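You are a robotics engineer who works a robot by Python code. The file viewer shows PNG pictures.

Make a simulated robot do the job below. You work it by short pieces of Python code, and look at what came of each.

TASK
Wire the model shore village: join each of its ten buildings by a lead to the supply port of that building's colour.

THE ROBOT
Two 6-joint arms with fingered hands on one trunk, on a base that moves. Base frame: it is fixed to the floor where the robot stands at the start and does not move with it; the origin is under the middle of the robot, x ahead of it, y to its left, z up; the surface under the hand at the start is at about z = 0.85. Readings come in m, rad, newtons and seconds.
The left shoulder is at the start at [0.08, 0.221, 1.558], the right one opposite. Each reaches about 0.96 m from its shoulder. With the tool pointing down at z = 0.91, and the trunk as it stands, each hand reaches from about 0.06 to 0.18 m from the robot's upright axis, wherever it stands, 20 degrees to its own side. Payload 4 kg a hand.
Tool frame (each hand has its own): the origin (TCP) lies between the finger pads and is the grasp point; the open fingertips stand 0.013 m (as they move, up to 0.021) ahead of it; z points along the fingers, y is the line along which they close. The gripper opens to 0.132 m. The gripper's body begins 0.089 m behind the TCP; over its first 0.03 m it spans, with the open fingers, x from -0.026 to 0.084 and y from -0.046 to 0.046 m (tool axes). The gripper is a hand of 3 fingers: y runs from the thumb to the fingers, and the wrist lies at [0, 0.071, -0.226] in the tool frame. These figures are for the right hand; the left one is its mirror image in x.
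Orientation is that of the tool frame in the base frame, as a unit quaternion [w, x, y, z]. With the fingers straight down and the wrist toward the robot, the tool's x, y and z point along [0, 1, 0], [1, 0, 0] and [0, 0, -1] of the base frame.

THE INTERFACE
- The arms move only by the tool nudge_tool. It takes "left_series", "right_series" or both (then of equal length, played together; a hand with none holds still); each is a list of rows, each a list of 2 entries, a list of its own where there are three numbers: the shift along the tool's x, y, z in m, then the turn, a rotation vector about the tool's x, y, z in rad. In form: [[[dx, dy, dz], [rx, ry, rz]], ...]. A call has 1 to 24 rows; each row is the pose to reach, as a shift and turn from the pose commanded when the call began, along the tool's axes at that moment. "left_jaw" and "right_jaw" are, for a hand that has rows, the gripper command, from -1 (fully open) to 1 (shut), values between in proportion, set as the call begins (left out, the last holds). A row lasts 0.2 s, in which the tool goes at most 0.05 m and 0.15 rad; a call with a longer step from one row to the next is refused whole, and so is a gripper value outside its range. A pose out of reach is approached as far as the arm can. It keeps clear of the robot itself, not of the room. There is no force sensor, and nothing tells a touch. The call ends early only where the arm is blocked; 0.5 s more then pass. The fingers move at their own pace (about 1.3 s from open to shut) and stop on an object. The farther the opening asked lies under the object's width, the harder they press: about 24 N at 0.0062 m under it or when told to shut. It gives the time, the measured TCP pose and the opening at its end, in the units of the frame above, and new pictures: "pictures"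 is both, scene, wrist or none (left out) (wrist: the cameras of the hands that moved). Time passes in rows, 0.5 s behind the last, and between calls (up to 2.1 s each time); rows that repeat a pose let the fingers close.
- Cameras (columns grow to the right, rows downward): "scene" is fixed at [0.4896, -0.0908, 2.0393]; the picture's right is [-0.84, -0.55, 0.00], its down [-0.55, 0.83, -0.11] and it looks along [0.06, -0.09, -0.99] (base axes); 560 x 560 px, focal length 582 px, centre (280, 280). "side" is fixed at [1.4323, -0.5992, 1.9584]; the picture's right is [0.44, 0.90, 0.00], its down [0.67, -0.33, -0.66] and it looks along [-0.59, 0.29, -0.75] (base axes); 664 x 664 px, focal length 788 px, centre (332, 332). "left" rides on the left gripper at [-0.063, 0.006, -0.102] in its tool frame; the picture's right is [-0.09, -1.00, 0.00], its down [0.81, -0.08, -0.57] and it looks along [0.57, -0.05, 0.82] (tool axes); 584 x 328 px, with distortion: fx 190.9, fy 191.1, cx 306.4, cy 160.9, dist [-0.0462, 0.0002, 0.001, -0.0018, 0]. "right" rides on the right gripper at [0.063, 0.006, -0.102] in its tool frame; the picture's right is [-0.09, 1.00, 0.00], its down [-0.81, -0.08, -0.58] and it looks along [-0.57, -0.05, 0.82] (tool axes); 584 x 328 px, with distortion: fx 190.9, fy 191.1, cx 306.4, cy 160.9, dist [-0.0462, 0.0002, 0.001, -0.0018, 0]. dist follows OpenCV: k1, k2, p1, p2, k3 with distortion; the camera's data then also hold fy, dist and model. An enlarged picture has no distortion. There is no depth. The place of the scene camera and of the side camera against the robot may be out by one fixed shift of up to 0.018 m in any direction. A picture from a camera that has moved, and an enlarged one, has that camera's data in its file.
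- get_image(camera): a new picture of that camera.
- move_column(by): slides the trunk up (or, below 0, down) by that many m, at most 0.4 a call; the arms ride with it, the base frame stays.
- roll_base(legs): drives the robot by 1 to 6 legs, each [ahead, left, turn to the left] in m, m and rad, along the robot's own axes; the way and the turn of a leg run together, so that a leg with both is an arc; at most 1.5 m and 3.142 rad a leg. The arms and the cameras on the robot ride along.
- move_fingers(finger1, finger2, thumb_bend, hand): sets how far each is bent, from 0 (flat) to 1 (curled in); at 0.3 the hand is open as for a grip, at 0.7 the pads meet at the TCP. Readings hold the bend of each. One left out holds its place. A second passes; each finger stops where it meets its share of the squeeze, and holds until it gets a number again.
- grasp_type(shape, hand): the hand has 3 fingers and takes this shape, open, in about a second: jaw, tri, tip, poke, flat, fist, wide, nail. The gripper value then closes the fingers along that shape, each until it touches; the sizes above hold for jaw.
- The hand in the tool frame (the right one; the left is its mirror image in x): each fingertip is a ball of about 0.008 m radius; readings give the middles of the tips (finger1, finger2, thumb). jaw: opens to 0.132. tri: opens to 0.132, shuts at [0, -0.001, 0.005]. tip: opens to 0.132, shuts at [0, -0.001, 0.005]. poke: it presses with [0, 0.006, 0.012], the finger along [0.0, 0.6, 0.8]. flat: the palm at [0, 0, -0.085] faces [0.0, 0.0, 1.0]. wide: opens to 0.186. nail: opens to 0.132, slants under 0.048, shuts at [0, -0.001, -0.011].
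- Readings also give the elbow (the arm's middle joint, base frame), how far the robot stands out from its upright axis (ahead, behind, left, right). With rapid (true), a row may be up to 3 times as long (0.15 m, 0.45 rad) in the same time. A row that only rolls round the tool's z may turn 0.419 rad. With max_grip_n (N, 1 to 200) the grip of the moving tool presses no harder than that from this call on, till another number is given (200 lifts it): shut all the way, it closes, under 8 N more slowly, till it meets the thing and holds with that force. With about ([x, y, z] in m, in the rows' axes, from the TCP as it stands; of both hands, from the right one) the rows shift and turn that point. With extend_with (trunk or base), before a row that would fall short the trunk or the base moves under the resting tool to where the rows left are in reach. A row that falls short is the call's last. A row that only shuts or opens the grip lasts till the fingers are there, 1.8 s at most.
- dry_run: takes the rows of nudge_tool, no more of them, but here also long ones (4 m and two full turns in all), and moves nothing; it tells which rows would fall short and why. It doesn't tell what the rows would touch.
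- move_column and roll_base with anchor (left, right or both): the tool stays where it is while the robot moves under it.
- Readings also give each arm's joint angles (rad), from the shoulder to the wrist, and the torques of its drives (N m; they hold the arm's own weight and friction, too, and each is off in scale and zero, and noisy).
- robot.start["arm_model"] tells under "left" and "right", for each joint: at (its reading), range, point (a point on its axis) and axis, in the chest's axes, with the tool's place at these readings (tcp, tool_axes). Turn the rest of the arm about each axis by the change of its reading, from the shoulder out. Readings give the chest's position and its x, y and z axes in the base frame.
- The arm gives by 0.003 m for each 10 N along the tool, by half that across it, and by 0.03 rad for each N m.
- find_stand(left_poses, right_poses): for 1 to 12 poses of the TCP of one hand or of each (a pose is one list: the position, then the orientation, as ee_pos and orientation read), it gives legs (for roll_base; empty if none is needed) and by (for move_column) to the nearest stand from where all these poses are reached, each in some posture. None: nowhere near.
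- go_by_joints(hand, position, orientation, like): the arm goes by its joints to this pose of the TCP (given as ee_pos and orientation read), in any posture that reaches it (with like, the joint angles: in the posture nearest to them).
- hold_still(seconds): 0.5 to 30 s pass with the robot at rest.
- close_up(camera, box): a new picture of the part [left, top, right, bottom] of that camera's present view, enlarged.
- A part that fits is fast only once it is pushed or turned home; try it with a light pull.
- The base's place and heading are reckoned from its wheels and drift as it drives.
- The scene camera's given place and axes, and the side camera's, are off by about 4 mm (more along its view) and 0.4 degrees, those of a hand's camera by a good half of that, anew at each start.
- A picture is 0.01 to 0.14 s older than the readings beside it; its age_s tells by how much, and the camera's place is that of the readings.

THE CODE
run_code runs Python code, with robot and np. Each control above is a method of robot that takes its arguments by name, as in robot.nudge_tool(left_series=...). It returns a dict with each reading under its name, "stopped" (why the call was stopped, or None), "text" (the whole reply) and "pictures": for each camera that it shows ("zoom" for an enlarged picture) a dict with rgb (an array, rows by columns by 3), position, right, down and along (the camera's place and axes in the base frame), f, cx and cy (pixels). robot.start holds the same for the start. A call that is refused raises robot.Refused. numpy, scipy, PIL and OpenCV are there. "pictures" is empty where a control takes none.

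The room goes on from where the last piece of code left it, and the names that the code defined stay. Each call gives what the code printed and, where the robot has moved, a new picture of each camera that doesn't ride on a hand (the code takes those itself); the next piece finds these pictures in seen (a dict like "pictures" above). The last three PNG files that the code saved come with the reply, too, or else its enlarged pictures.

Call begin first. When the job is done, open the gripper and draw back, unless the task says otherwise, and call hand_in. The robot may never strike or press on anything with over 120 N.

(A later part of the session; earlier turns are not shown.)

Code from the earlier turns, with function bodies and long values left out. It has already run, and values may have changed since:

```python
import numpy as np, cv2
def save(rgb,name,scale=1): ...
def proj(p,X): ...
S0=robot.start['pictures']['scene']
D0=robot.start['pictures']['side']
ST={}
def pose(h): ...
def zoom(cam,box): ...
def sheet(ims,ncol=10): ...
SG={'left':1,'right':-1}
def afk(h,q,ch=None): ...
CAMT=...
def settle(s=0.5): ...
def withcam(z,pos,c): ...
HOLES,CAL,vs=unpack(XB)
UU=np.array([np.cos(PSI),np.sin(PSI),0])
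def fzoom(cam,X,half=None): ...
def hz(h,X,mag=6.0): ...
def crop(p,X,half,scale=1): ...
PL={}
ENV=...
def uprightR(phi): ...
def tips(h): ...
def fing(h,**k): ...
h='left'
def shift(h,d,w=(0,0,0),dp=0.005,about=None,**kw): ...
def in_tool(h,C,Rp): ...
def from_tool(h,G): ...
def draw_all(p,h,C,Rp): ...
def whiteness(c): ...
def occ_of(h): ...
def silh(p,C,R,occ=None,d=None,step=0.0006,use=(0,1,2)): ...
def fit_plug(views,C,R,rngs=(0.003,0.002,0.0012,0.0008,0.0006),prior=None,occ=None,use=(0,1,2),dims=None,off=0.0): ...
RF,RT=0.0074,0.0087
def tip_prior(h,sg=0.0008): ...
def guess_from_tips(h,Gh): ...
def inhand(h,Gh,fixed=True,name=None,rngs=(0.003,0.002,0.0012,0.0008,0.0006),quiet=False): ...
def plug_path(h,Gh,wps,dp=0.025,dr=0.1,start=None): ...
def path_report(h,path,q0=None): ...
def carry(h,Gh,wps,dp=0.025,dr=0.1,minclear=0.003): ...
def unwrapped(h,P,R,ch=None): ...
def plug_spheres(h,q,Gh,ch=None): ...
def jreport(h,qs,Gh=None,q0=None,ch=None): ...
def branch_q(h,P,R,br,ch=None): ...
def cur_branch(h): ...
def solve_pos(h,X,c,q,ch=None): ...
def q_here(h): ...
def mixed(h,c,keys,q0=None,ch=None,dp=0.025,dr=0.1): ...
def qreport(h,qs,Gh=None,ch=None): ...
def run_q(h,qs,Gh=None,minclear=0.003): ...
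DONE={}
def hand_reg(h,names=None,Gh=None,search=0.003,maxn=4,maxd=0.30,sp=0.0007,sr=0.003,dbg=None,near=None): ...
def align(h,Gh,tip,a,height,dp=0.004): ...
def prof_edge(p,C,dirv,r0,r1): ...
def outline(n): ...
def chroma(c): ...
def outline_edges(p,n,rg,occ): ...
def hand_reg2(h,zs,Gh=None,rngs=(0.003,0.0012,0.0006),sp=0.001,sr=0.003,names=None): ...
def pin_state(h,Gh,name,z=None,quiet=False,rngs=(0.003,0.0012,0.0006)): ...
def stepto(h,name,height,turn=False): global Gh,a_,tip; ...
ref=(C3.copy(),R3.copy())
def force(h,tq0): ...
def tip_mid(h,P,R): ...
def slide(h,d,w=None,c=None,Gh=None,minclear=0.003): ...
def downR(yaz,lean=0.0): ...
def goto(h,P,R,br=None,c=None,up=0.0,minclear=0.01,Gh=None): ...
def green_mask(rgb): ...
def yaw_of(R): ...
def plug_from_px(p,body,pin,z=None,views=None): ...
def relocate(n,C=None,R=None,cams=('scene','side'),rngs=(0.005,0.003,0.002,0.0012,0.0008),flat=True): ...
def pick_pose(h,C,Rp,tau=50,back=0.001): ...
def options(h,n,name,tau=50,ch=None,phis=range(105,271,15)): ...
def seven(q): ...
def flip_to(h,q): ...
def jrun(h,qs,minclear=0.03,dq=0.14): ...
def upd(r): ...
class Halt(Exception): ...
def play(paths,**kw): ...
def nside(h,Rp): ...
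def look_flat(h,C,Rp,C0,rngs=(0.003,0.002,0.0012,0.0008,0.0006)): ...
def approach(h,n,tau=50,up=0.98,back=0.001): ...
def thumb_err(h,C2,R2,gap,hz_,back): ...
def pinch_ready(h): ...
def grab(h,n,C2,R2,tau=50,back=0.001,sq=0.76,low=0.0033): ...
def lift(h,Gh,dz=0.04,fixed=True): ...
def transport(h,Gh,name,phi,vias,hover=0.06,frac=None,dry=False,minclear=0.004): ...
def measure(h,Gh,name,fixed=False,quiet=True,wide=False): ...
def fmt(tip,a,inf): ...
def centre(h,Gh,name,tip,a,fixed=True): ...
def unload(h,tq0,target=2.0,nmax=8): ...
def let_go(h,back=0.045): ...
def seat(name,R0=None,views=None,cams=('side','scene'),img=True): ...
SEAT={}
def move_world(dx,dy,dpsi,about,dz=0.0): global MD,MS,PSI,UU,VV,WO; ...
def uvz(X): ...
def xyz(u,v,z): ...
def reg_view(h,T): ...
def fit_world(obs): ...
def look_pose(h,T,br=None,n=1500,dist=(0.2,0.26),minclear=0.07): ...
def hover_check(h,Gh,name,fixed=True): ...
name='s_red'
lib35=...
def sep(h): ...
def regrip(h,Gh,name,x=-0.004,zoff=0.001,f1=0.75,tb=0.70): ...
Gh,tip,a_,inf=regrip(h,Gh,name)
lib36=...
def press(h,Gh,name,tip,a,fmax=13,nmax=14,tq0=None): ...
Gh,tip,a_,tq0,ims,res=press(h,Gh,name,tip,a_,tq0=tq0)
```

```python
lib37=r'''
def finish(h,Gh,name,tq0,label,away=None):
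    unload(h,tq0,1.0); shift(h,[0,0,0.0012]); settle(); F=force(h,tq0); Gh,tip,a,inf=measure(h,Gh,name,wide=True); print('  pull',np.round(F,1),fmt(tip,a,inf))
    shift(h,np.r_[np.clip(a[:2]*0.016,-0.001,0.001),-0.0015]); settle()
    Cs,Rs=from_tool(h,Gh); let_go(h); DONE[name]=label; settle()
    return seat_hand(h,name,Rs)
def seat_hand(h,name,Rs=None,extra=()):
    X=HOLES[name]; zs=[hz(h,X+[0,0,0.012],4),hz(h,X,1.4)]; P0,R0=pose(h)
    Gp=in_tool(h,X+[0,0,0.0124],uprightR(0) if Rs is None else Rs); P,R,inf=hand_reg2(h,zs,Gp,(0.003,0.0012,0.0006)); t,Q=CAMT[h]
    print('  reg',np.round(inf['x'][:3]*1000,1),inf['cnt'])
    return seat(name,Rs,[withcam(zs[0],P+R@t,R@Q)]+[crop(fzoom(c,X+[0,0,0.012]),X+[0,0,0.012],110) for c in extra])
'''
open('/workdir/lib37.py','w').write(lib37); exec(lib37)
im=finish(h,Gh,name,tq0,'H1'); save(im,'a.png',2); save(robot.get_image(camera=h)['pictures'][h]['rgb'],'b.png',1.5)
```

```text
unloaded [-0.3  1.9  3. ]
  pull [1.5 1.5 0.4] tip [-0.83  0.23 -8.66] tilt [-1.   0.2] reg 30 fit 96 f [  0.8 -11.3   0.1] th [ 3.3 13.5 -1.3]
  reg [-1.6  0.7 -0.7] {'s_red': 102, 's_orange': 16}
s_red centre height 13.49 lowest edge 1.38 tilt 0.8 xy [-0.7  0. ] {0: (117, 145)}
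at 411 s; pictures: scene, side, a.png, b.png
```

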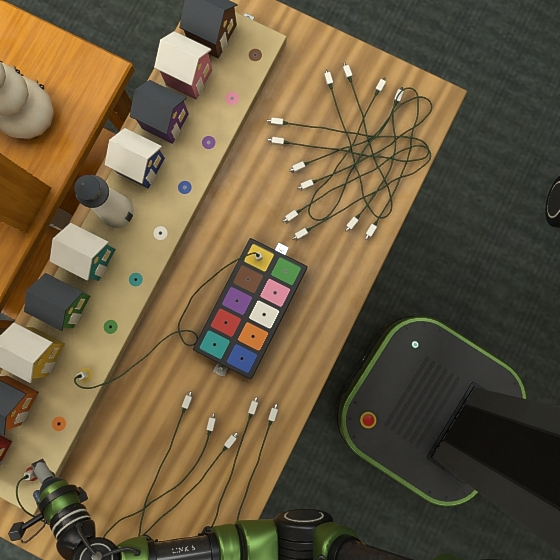

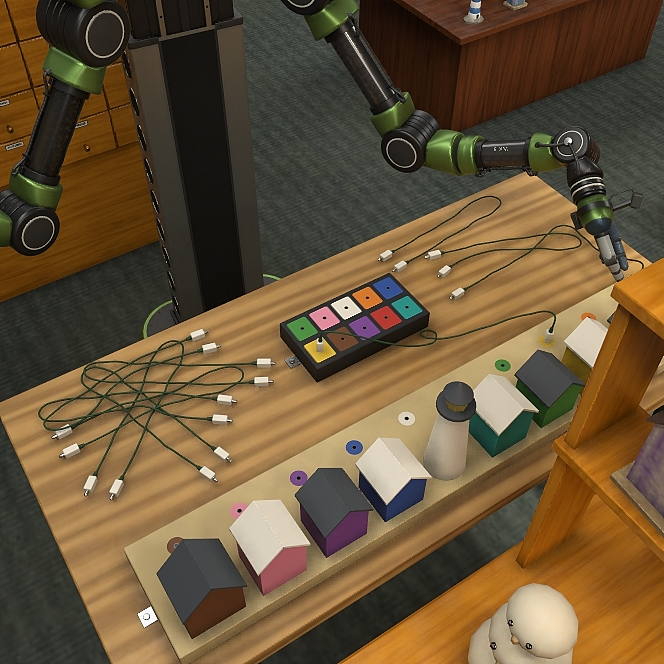

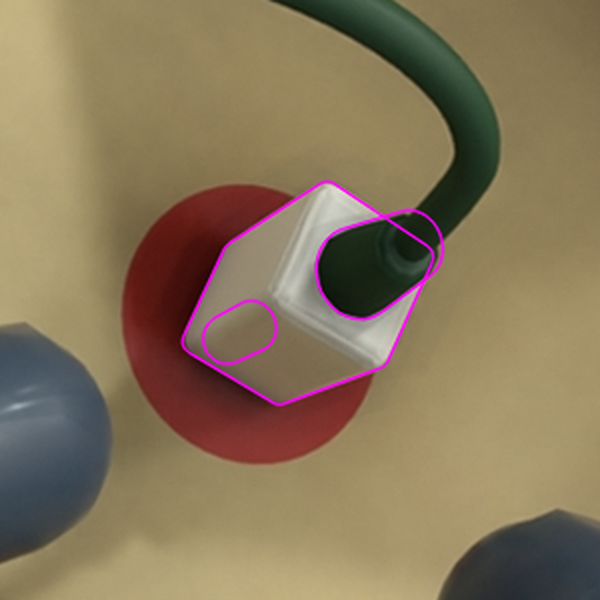

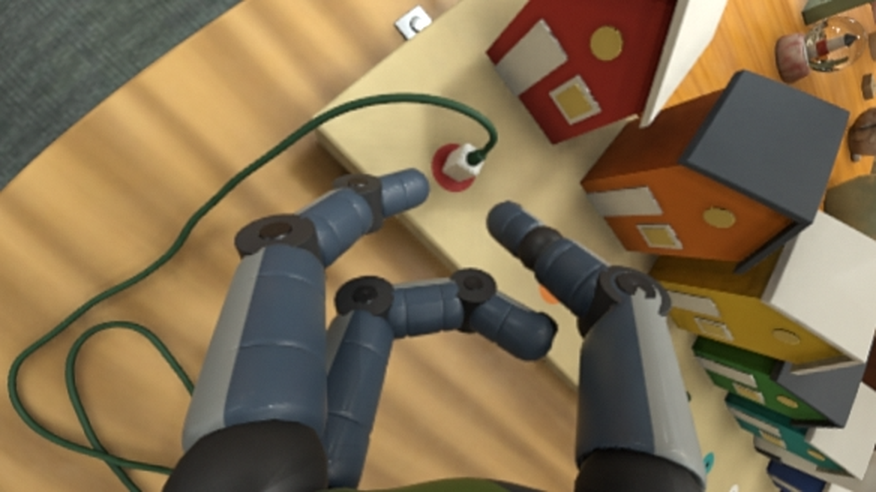

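```python
lib38=r'''
def grab(h,n,C2,R2,tau=50,back=0.002,sq=0.76,tb=0.69,low=0.0033):
    C,Rp=PL[n]; ims=[]
    e=thumb_err(h,C2,R2,0.0020,0.0060,back); shift(h,[e[0],e[1],0],dp=0.003); shift(h,[0,0,e[2]],dp=0.003); settle()
    C2,R2,inf=look_flat(h,C2,R2,C); e=thumb_err(h,C2,R2,0.0003,low,back); print('  last step',np.round(e*1000,1),inf['per']); 
    if np.linalg.norm(e)>0.008: raise Halt('large last step')
    shift(h,[e[0],e[1],0],dp=0.002); shift(h,[0,0,e[2]],dp=0.002); settle()
    C2,R2,inf=look_flat(h,C2,R2,C,(0.0015,0.001,0.0006)); e=thumb_err(h,C2,R2,0.0003,low,back); print('  left over',np.round(e*1000,1),inf['per']); ims.append(draw_all(inf['z'],h,C2,R2))
    if e[2]<-0.0007: shift(h,[0,0,max(e[2],-0.0015)],dp=0.002)
    G0=in_tool(h,C2,R2)
    fing(h,finger1=sq,thumb_bend=tb) if tb else fing(h,finger1=sq); settle(); t=tips(h); print('  closed',t[[0,2]].ravel(),ST[h+'_bend'],sep(h))
    G1,inf=inhand(h,G0,fixed=False); ims.append(inf['im'])
    return G1,ims
def pick(h,n,tau=50,back=0.002,up=0.98,tb=0.69,dz=0.04):
    pinch_ready(h); C2,R2,im=approach(h,n,tau,up,back); Gh,ims=grab(h,n,C2,R2,tau,back,tb=tb); Gh,inf=lift(h,Gh,dz)
    save(sheet([np.hstack([im,ims[-1]]),inf['im']],1),'a.png'); return Gh
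'''
open('/workdir/lib38.py','w').write(lib38); exec(lib38)
slide(h,-UU*0.06+[0,0,0.07])
im0=relocate('H2'); options(h,'H2','p_red',phis=(150,165,175,185))
Gh=pick(h,'H2')
```

```text
H2 uvz [0.598  0.0485 0.857 ] yaw(uv) -84.4 pitch,roll [ 0.1 -2. ] {0: (176, 201), 1: (168, 188)}
A pick [ 0.45  0.26  1.7   0.56 -1.41 -2.57] marg 0.43 clear 0.0037 ('table', np.int64(0))
B pick [ 0.45  0.26  1.7  -2.58  1.41  0.57] marg 0.29 clear 0.0037 ('table', np.int64(0))
    phi 150 [ 0.04  0.11  1.98 -2.15  1.43 -1.6 ] marg 0.49 clear 0.005 armarm 0.39
    phi 165 [-0.07  0.04  2.06 -2.39  1.2  -1.38] marg 0.41 clear 0.005 armarm 0.39
    phi 175 [-0.15  0.02  2.09 -2.61  1.07 -1.18] marg 0.21 clear 0.005 armarm 0.39
approach: fit-map [0.7 0.6 1.4] [-0.7 -1.  -0.7] {0: (126, 146)} thumb [-2.5 16.1 16.9]
  last step [-1.8  0.2 -2.3] {0: (117, 134)}
  left over [-1.2  0.3 -1.3] {0: (115, 130)}
  closed [-0.0123  0.0108  0.0029  0.0002 -0.0124  0.0033] [0.7, 1.0, 0.67] 0.0264
inhand [-8.8 -1.5  5.5] turn vs last [ 1.1  0.4 -6.7] tips [  1.  -12.5   3.5] [-1.2 13.7  3.8] {0: (91, 109)} O [0. 0. 0.] axis [ 0.087 -0.996  0.009]
  lifted [-0.0123  0.0108  0.0029  0.0002 -0.0124  0.0033] 0.0264
inhand [-8.8 -1.5  5.3] turn vs last [-0.9  0.2  0.7] tips [  1.  -12.6   3.3] [-0.9 13.7  4. ] {0: (81, 113), 1: (69, 93), 2: (114, 134)} O [ 0.8 -1.1 -0.6] axis [ 0.095 -0.996  0.002]
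at 431 s; pictures: scene, side, a.png
```

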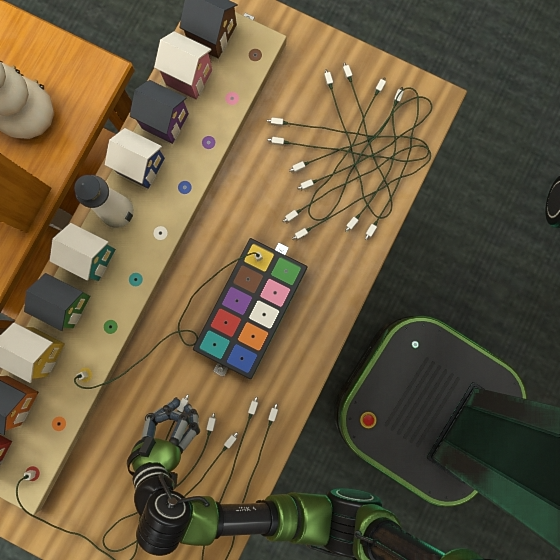

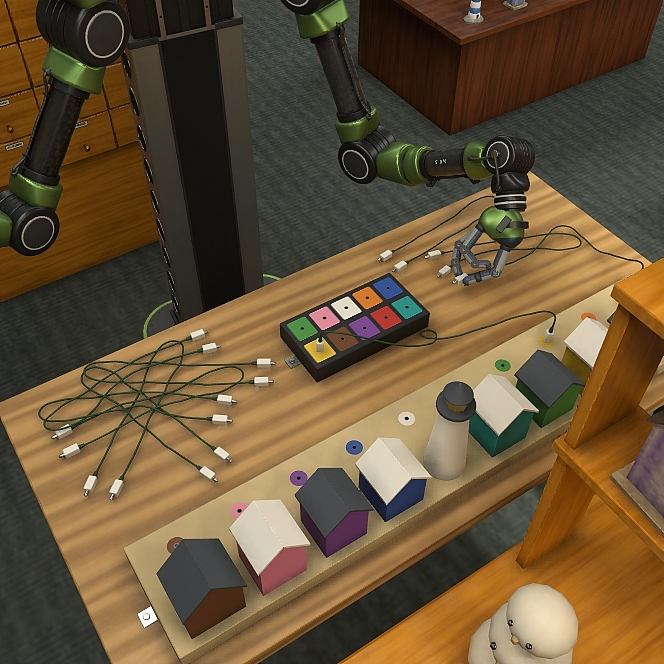

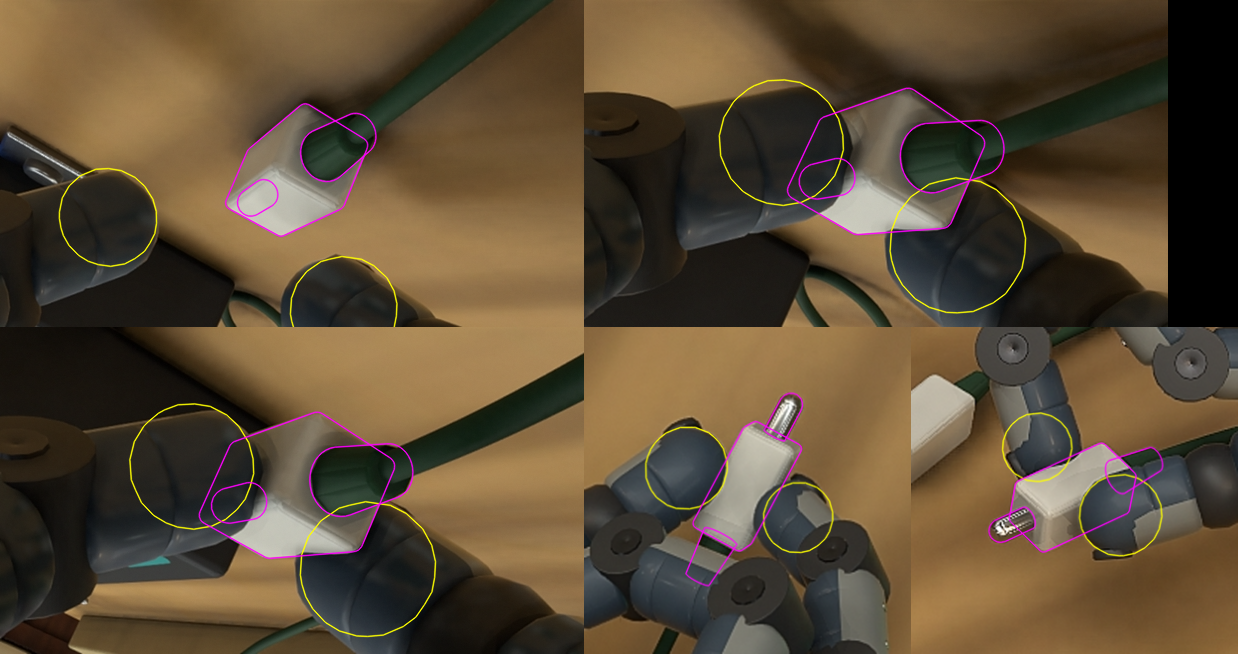

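```python
name='p_red'
transport(h,Gh,name,170,[(0.66,0.03,0.94),(0.72,-0.08,0.96),(0.73,-0.22,0.96),(0.68,-0.17,0.955)],frac=[0.25,0.8,0.95,1])
Gh,tip,a_=hover_check(h,Gh,name)
```

```text
transport True {'n': 37, 'margin': 0.286, 'clear': (0.0469, 'table', 5), 'plug': 0.0375, 'armarm': 0.381, 'minq5': 1.19} [-0.06  0.06  2.15 -2.41  1.19 -1.2 ]
inhand [-9.1 -1.4  5.1] turn vs last [ 1.4 -0.3  0.1] tips [  1.4 -12.2   3.6] [-0.5 14.1  3.6] {0: (91, 116), 1: (65, 94), 2: (111, 149)} O [ 0.3 -1.  -0.9] axis [-0.007 -0.006 -1.   ]
pin tip mm [ 1.57  0.55 38.33] tilt deg [-0.3  0.3] reg [-0.  -0.5  0.5  0.1 -1.9  2.6] {'p_teal': 47, 'p_red': 68, 'p_purple': 36, 'p_brown': 32, 'p_orange': 17, 'p_yellow': 21, 'p_white': 27, 'p_pink': 38, 'p_green': 19, 's_white': 37} sd [0.05 0.08 0.08]
at 440 s; pictures: scene, side, a.png
```

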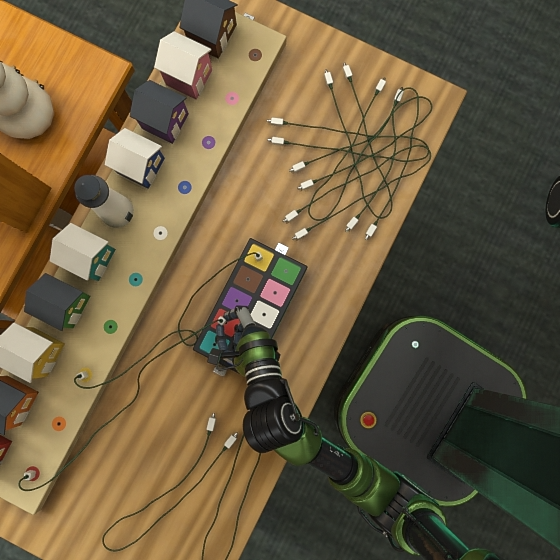

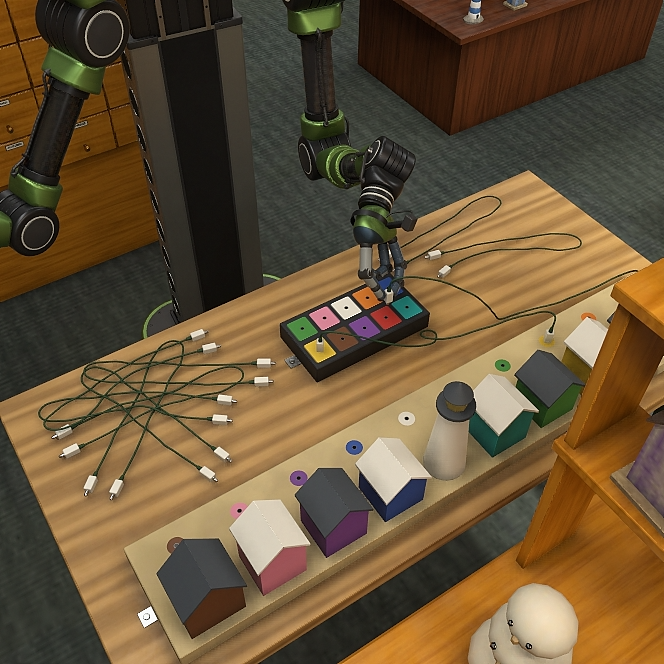

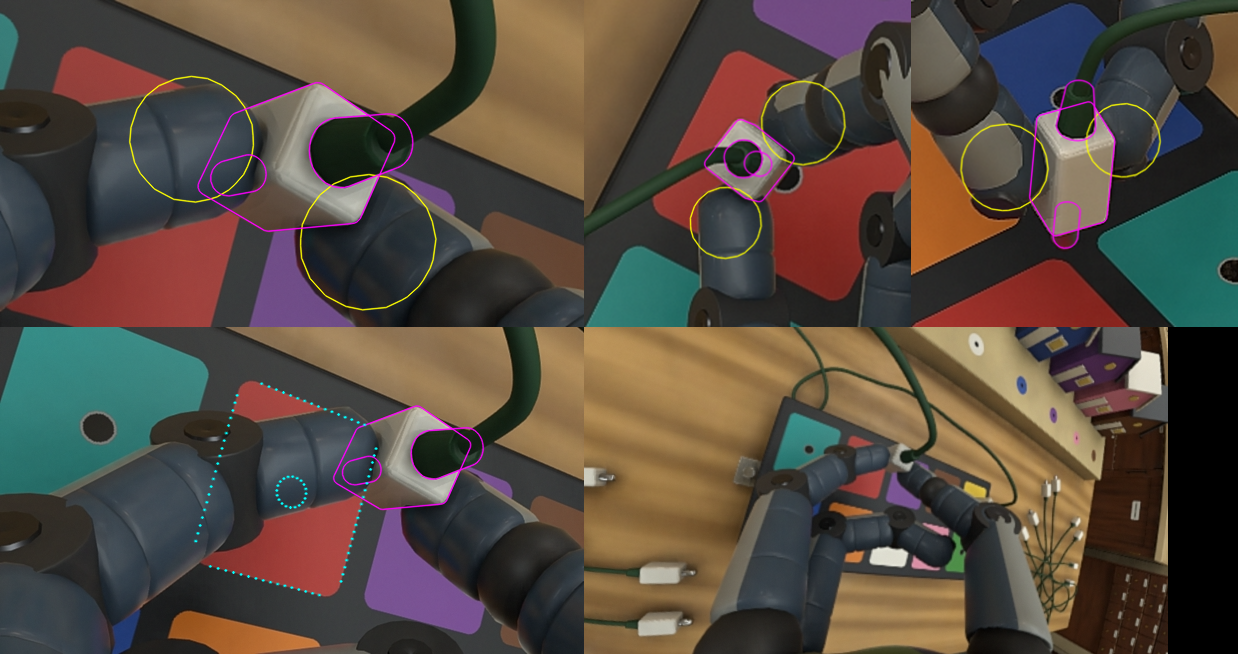

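```python
lib39=r'''
def insert(h,Gh,name,tip,a,fixed=True):
    Gh,tip,a,inf=centre(h,Gh,name,tip,a,fixed); tq0=None; allims=[inf['im']]
    for k in range(3):
        Gh,tip,a,tq0,ims,res=press(h,Gh,name,tip,a,tq0=tq0); allims.append(ims[-1])
        if res!='slid' or tip[2]>-0.0032: break
        unload(h,tq0); Gh,tip,a,inf=measure(h,Gh,name,wide=True); Gh,tip,a,inf=regrip(h,Gh,name,x=-0.006); allims.append(inf['im'])
    save(sheet(allims[-4:],2),'a.png')
    return Gh,tip,a,tq0,res
'''
open('/workdir/lib39.py','w').write(lib39); exec(lib39)
Gh,tip,a_,tq0,res=insert(h,Gh,name,tip,a_)
if res=='home': save(finish(h,Gh,name,tq0,'H2'),'b.png',1.5)
```

```text
8mm tip [ 1.27 -1.06  8.15] tilt [ 0.8 -0.7] reg 324 fit 286 f [  0.4 -12.7   3.9] th [-1.2 13.6  4.3]
  2mm tip [-0.98  1.41  1.81] tilt [-0.8  1. ] reg 317 fit 91 f [  1.4 -12.2   3.4] th [-0.9 14.1  3.7]
  2mm tip [0.54 0.26 2.78] tilt [-0.2 -0.1] reg 307 fit 86 f [  1.4 -12.2   3.4] th [-0.9 14.1  3.7]
  2mm tip [-0.88 -0.14  1.45] tilt [-0.2 -0.1] reg 296 fit 87 f [  1.4 -12.2   3.4] th [-0.9 14.1  3.7]
  2mm tip [-0.2  -0.32  2.08] tilt [-0.2 -0.1] reg 318 fit 88 f [  1.4 -12.2   3.4] th [-0.9 14.1  3.7]
   0 F [ 1.6 -0.7 -0.8] tip [ 0.32 -0.42 -0.5 ] tilt [-0.2 -0.1] reg 291 fit 89 f [  1.4 -12.2   3.4] th [-0.9 14.1  3.7] 0.0264
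   1 F [0.9 1.  2.7] tip [-0.52  0.94 -1.58] tilt [-0.6  0.5] reg 292 fit 90 f [  1.8 -12.2   3.1] th [-0.7 14.   3.6] 0.0264
   2 F [ 1.1 -0.1  4.3] tip [-0.59  1.01 -2.73] tilt [-0.2  0.2] reg 286 fit 88 f [  2.1 -12.4   3.1] th [-0.3 13.9  3.5] 0.0264
   3 F [3.2 0.4 4.2] tip [-0.52  1.03 -3.11] tilt [2.  0.6] reg 286 fit 92 f [  1.  -11.7   4.3] th [-0.2 13.9  3.5] 0.0256
   4 F [1.6 0.8 7.1] tip [-0.55  1.01 -3.91] tilt [2.4 0.3] reg 288 fit 89 f [  1.  -11.5   3.9] th [ 0.2 13.7  4. ] 0.0252
   5 F [1.3 0.8 3.3] tip [-0.54  1.08 -5.78] tilt [-1.8 -0.7] reg 292 fit 107 f [  2.8 -11.    4. ] th [ 5.5 13.9  1.6] 0.0252
   -> slid
  unloaded [-1.2 -1.4  1.4]
  regrip shift [-0.   1.1 11.2]
  again [ 1.8 -1.7  0. ] {0: (130, 150)} tilt [-3.8  0.1]
  closed [-0.0118  0.014   0.0041  0.0005 -0.0083  0.0039] [0.67, 1.0, 0.7] 0.0255
   tip [-0.32 -0.03 -7.25] tilt [-1.3 -4.2] reg 329 fit 82 f [ -5.9 -12.3   1.7] th [-6.5 13.1  1.1]
   0 F [ 4.5 -3.   5.2] tip [-0.23  0.   -7.56] tilt [ 0.3 -3.9] reg 307 fit 81 f [ -5.6 -12.3   1.9] th [-6.4 13.2  1. ] 0.0255
   1 F [1.6 2.6 3.8] tip [-0.31  0.24 -7.8 ] tilt [-2.2  2.9] reg 283 fit 86 f [ -4.9 -11.4   1. ] th [-6.9 13.6 -0.2] 0.0251
   2 F [ 4.1 -1.8  6. ] tip [-0.31  0.06 -8.1 ] tilt [ 1.2 -3.1] reg 291 fit 90 f [ -4.4 -11.    0.2] th [-4.6 13.3 -0.1] 0.0244
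   3 F [3.1 0.5 8.8] tip [-0.26  0.02 -9.33] tilt [ 0.9 -2. ] reg 287 fit 91 f [ -4.2 -10.9   0.3] th [-4.8 13.4 -0.3] 0.0244
   4 F [ 5.4 -0.4  9.2] tip [-0.32  0.01 -9.35] tilt [ 0.8 -1.7] reg 286 fit 91 f [ -3.9 -11.    0.3] th [-4.7 13.3 -0.3] 0.0244
   5 F [ 4.   0.7 14.1] tip [-0.43  0.08 -9.42] tilt [ 0.2 -1.2] reg 285 fit 93 f [ -3.5 -11.1   0.3] th [-4.4 13.2 -0.2] 0.0244
   -> home
  unloaded [ 1.7 -0.4  0.6]
  pull [ 0.  -0.2 -1.1] tip [-0.44  0.01 -9.67] tilt [-1.6 -1.4] reg 291 fit 89 f [ -5.4 -11.6   0.8] th [-5.  12.9 -0.9]
  reg [-0.2 -0.4 -0.3] {'p_teal': 68, 'p_red': 105, 'p_purple': 97, 'p_brown': 60, 'p_yellow': 35, 'p_blue': 4, 'p_orange': 27, 'p_white': 30, 'p_pink': 12, 'p_green': 8}
p_red centre height 13.73 lowest edge 1.54 tilt 1.5 xy [-0.3  1. ] {0: (119, 151)}
at 480 s; pictures: scene, side, a.png, b.png
```

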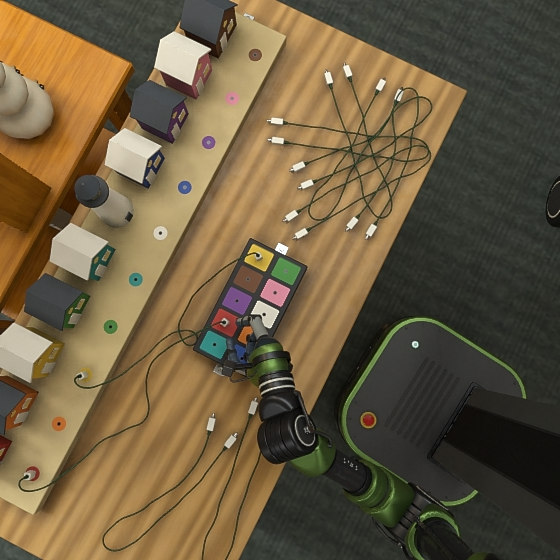

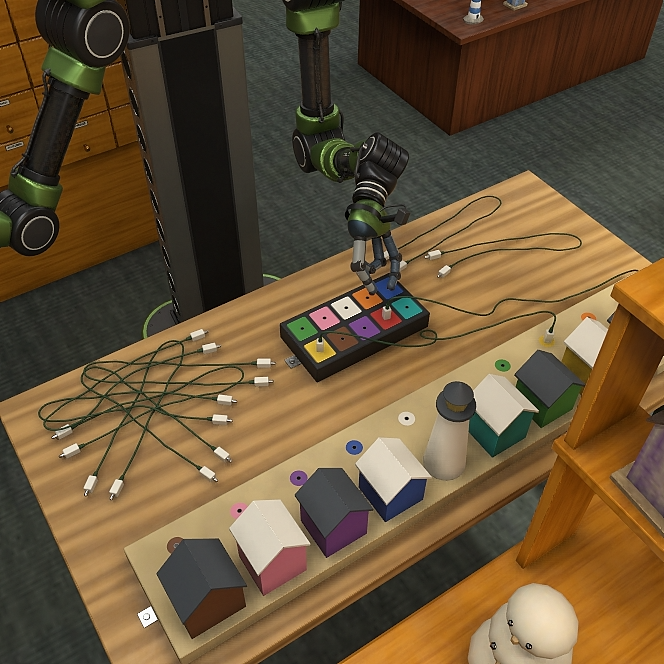

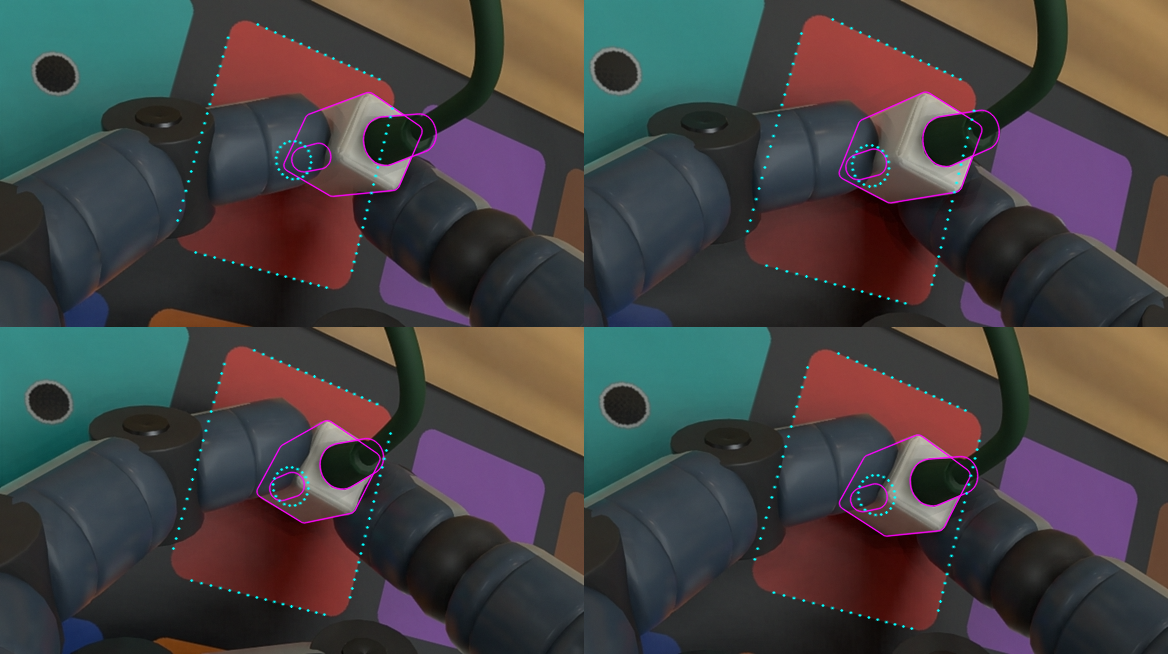

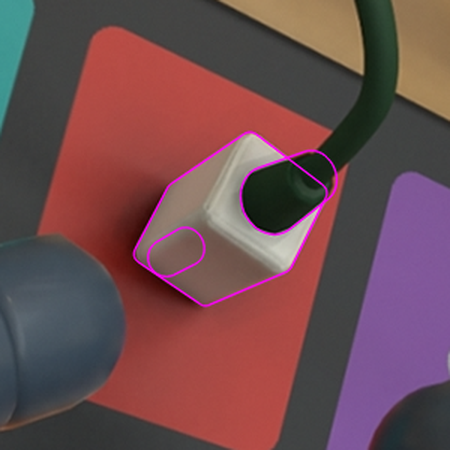

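```python
slide(h,np.array([-0.02,0.1,0.08]))
PARKB=np.array([1.2,0.6,1.75,-2.5,1.5,0.0]); print(afk(h,PARKB)[0],jreport(h,[PARKB]))
jrun(h,[PARKB]); settle()
seat('p_red',SEAT['p_red'][1]); seat('p_yellow',SEAT['p_yellow'][1]); seat('s_yellow',ref[1])
def tiles(cam,X,n=2):
    W=560 if cam=='scene' else 664; s=W/6; p=withcam(S0 if cam=='scene' else D0,*CAL[cam]); u,v=proj(p,X)[0]; u=min(max(u-n*s/2,0),W-n*s); v=min(max(v-n*s/2,0),W-n*s)
    big=np.zeros((W*n,W*n,3),np.uint8)
    for i in range(n):
        for j in range(n):
            z=zoom(cam,[u+j*s,v+i*s,u+(j+1)*s,v+(i+1)*s]); big[i*W:(i+1)*W,j*W:(j+1)*W]=z['rgb']
            if i==j==0: p0=dict(z)
    p0['rgb']=big; return withcam(p0,*CAL[cam])
T=tiles('side',xyz(0.49,-0.57,0.855)); save(T['rgb'][200:1150],'a.png')
```

```text
[0.4154 0.5437 1.0358] {'clear': (0.115, 'table', np.int64(18)), 'plug': (9.0,), 'armarm': 0.392, 'track': [[0.549, -0.018, 1.021], [0.58, 0.061, 1.002], [0.593, 0.148, 0.991], [0.589, 0.238, 0.99], [0.568, 0.329, 0.997], [0.529, 0.416, 1.012], [0.474, 0.498, 1.036]]}
p_red centre height 12.53 lowest edge 0.26 tilt 2.2 xy [0.1 0.4] {0: (108, 157), 1: (78, 123)}
p_yellow centre height 12.55 lowest edge 0.24 tilt 2.5 xy [0.7 0.1] {0: (98, 155), 1: (100, 128)}
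s_yellow centre height 12.88 lowest edge 0.57 tilt 2.9 xy [0.1 0.7] {0: (126, 162), 1: (111, 146)}
at 486 s; pictures: scene, side, a.png
```

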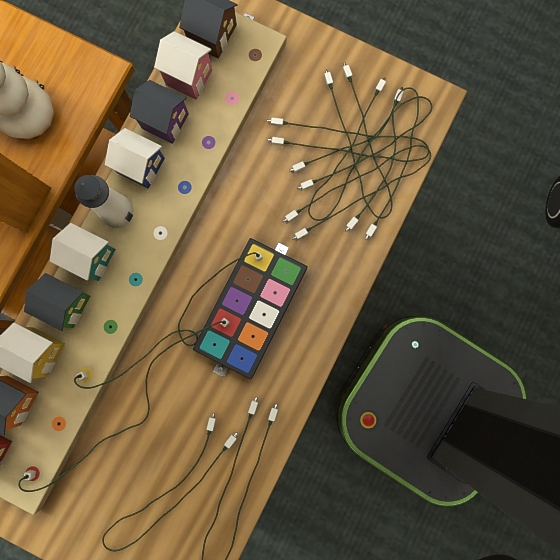

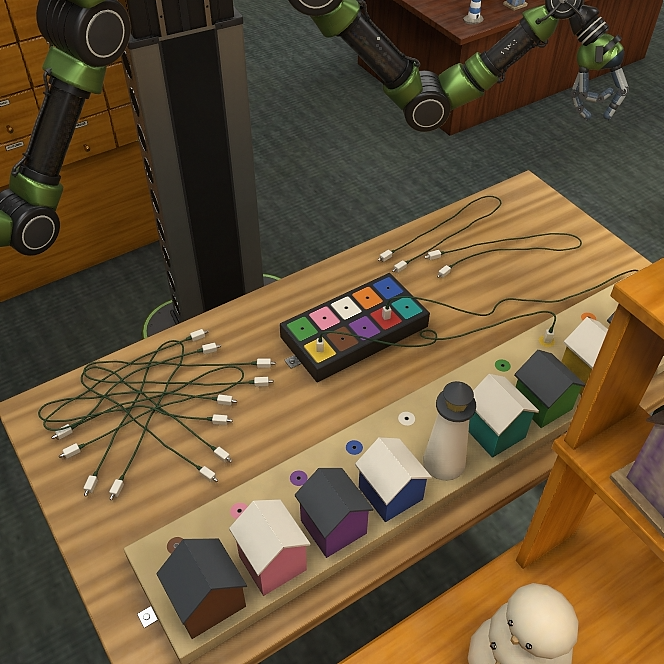

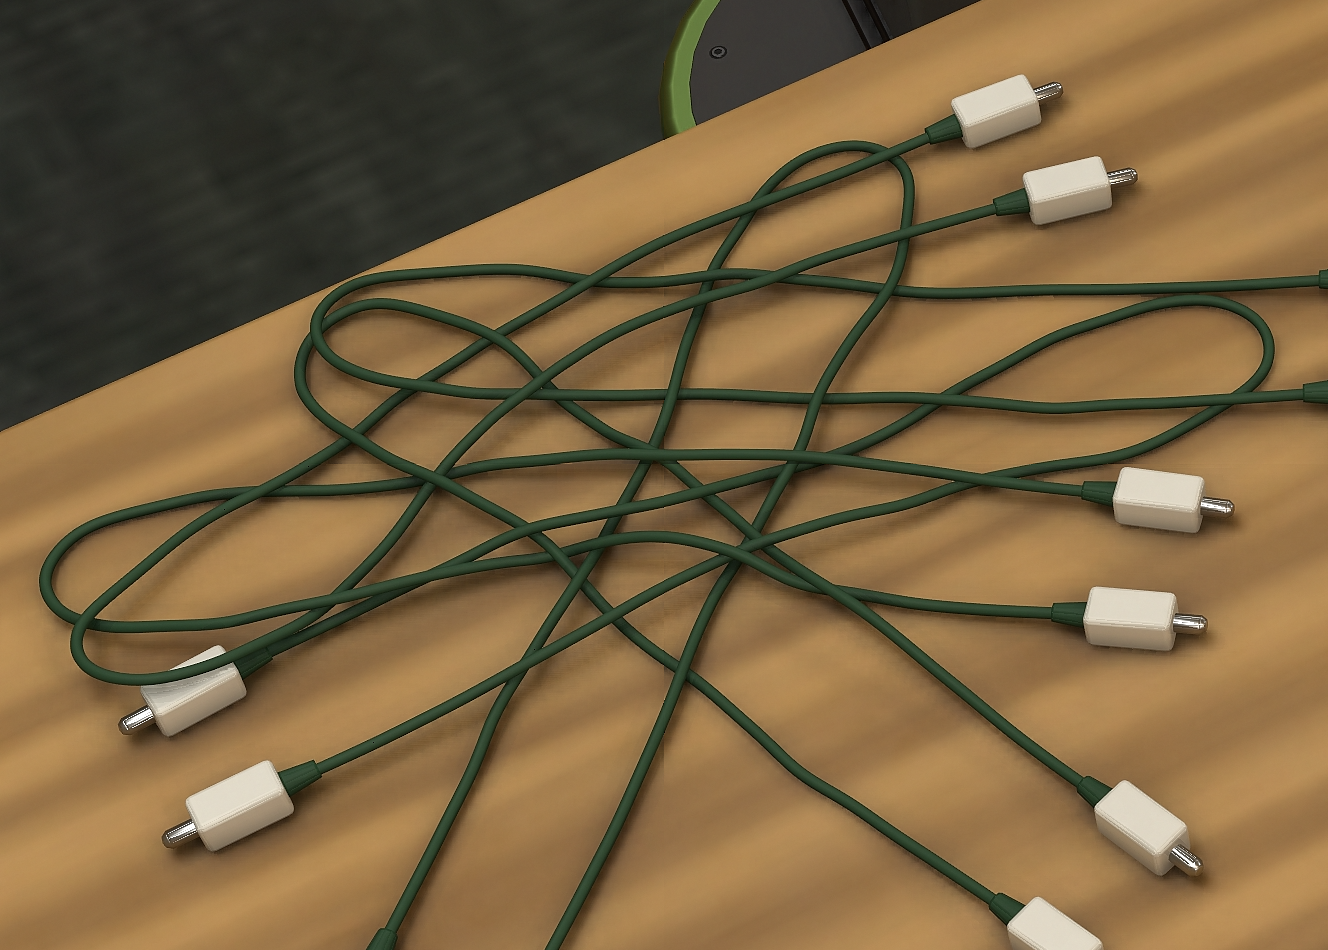

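```python
def enh(im,sc,g=0.65):
    im=cv2.resize(im,None,fx=sc,fy=sc,interpolation=cv2.INTER_CUBIC).astype(np.float32); return np.clip(im*2.2-25,0,255).astype(np.uint8)
rgb=T['rgb'][200:1150]
save(enh(rgb[240:680,200:640],2.8),'a.png'); save(enh(rgb[380:720,480:1040],2.5),'b.png'); save(enh(rgb[120:460,620:1300],2.1),'c.png')
```

```text
at 486 s; pictures: a.png, b.png, c.png
```

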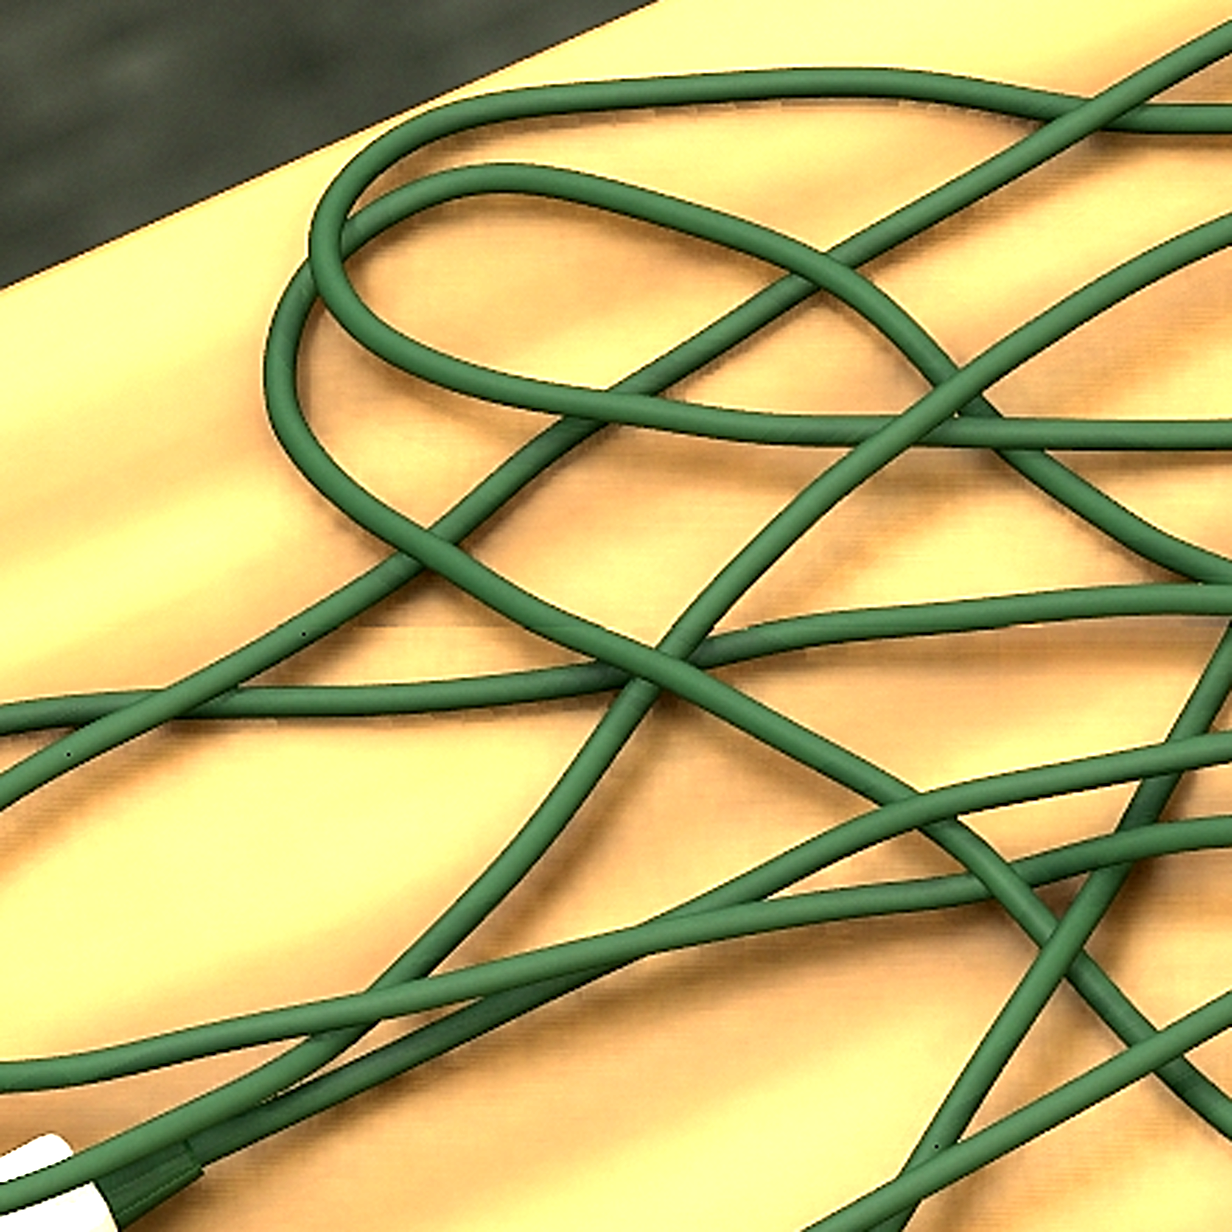

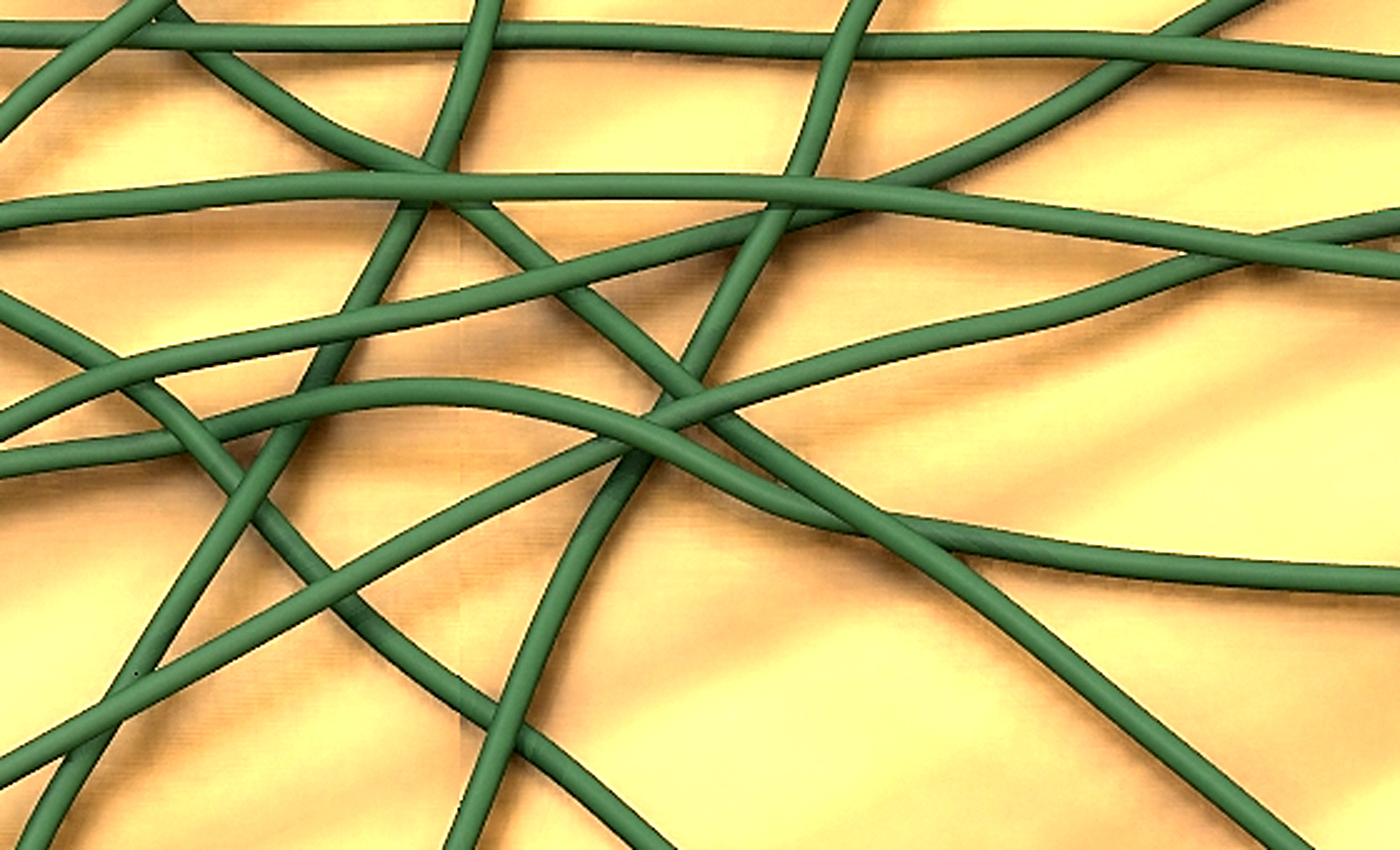

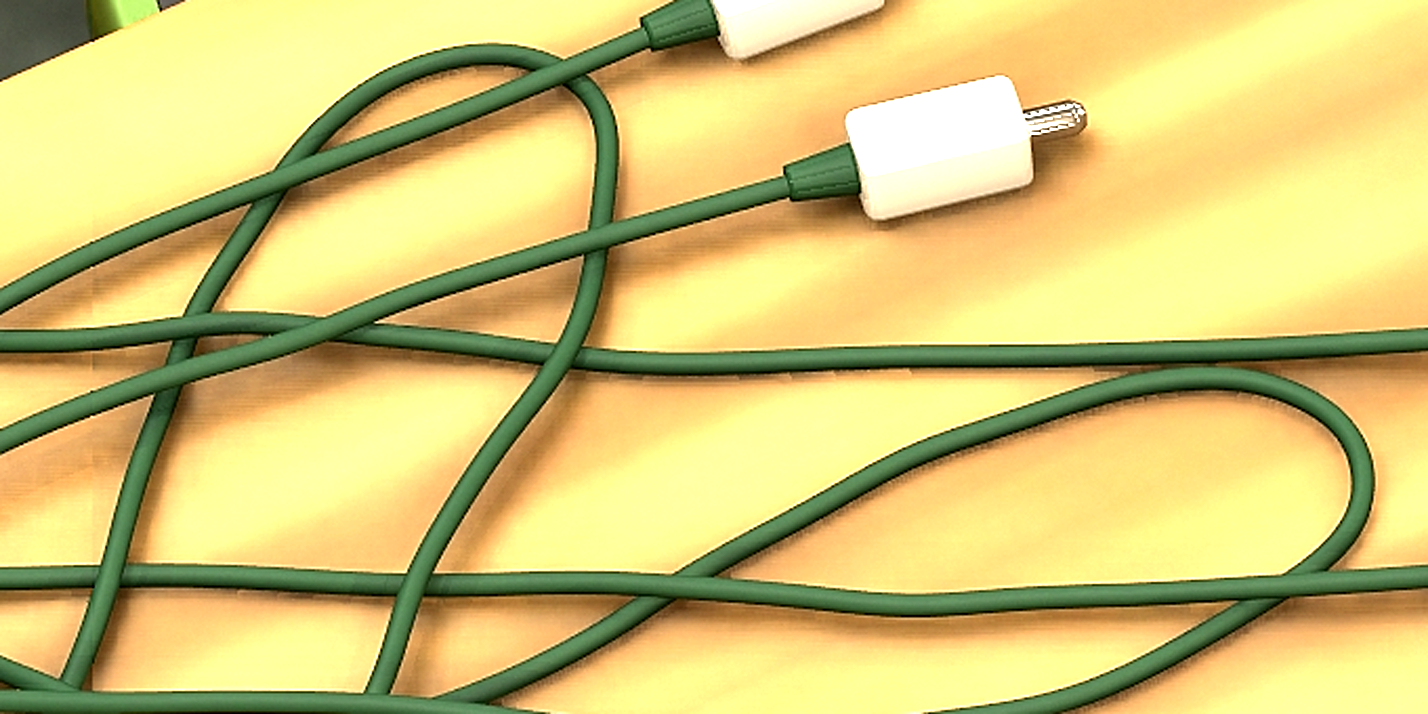

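```python
lib40=r'''
ENV0=dict(ENV)
def set_env(skip=None):
    ENV.clear(); ENV.update(ENV0)
    for n in DONE:
        if n==skip: continue
        u,v,z=uvz(HOLES[n]); ENV[n]=([u-0.0075,v-0.0075,z],[u+0.0075,v+0.0075,z+0.028])
'''
open('/workdir/lib40.py','w').write(lib40); exec(lib40); set_env()
h='left'
im0=relocate('I1'); relocate('I2'); options(h,'I1','s_teal',phis=(150,165,180,195)); options(h,'I2','p_teal',phis=(135,150,165,180))
Gh=pick(h,'I1',back=0.003)
```

```text
I1 uvz [0.535  0.0654 0.857 ] yaw(uv) -77.1 pitch,roll [ 0.3 -2. ] {0: (167, 200), 1: (145, 181)}
I2 uvz [0.4855 0.0782 0.857 ] yaw(uv) -102.3 pitch,roll [0.1 2.1] {0: (165, 201), 1: (176, 198)}
A pick [ 0.53  0.08  1.95  0.53 -1.44 -2.5 ] marg 0.5 clear 0.0038 ('table', np.int64(0))
B pick [ 0.53  0.08  1.95 -2.61  1.44  0.64] marg 0.25 clear 0.0038 ('table', np.int64(0))
    phi 150 [ 0.07  0.63  1.17 -2.08  1.31 -1.87] marg 0.63 clear 0.005 armarm 0.4
    phi 165 [ 0.01  0.54  1.32 -2.26  1.08 -1.62] marg 0.55 clear 0.005 armarm 0.39
    phi 180 [-0.08  0.5   1.4  -2.54  0.88 -1.31] marg 0.26 clear 0.005 armarm 0.39
A pick [ 0.6   0.16  1.84  0.76 -1.7  -2.88] marg 0.12 clear 0.0038 ('table', np.int64(0))
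B pick [ 0.6   0.16  1.84 -2.38  1.7   0.26] marg 0.31 clear 0.0038 ('table', np.int64(0))
    phi 135 [ 0.22  0.21  1.85 -1.94  1.76 -1.81] marg 0.19 clear 0.005 armarm 0.4
    phi 150 [ 0.16  0.11  1.98 -2.08  1.52 -1.66] marg 0.4 clear 0.005 armarm 0.4
    phi 165 [ 0.06  0.03  2.08 -2.3   1.28 -1.46] marg 0.39 clear 0.0045 armarm 0.39
    phi 180 [-0.06 -0.02  2.13 -2.61  1.07 -1.18] marg 0.21 clear 0.0015 armarm 0.39
approach: fit-map [1.1 1.3 0.8] [-0.4 -1.  -0.6] {0: (125, 146)} thumb [-1.3 15.8 15.3]
  last step [-1.7 -1.2 -2.7] {0: (108, 129)}
  left over [-0.7 -1.  -0.9] {0: (111, 129)}
  closed [-0.0118  0.0102  0.0015 -0.0002 -0.0115  0.0045] [0.7, 1.0, 0.7] 0.0248
inhand [-7.8  0.4  8. ] turn vs last [-0.1  0.1 -8.6] tips [ -2.5 -11.3   4.5] [-4.  13.5  3.7] {0: (85, 104)} O [0. 0. 0.] axis [ 0.168 -0.986  0.014]
  lifted [-0.0118  0.0102  0.0015 -0.0005 -0.0131  0.0054] 0.0262
inhand [-7.3 -0.1  8.9] turn vs last [-2.  -0.1  0.1] tips [ -3.3 -12.2   4.6] [-4.9 13.9  3.3] {0: (81, 112), 1: (100, 130), 2: (125, 134)} O [-0.4 -0.6  0.4] axis [ 0.169 -0.986  0.015]
at 506 s; pictures: scene, side, a.png
```

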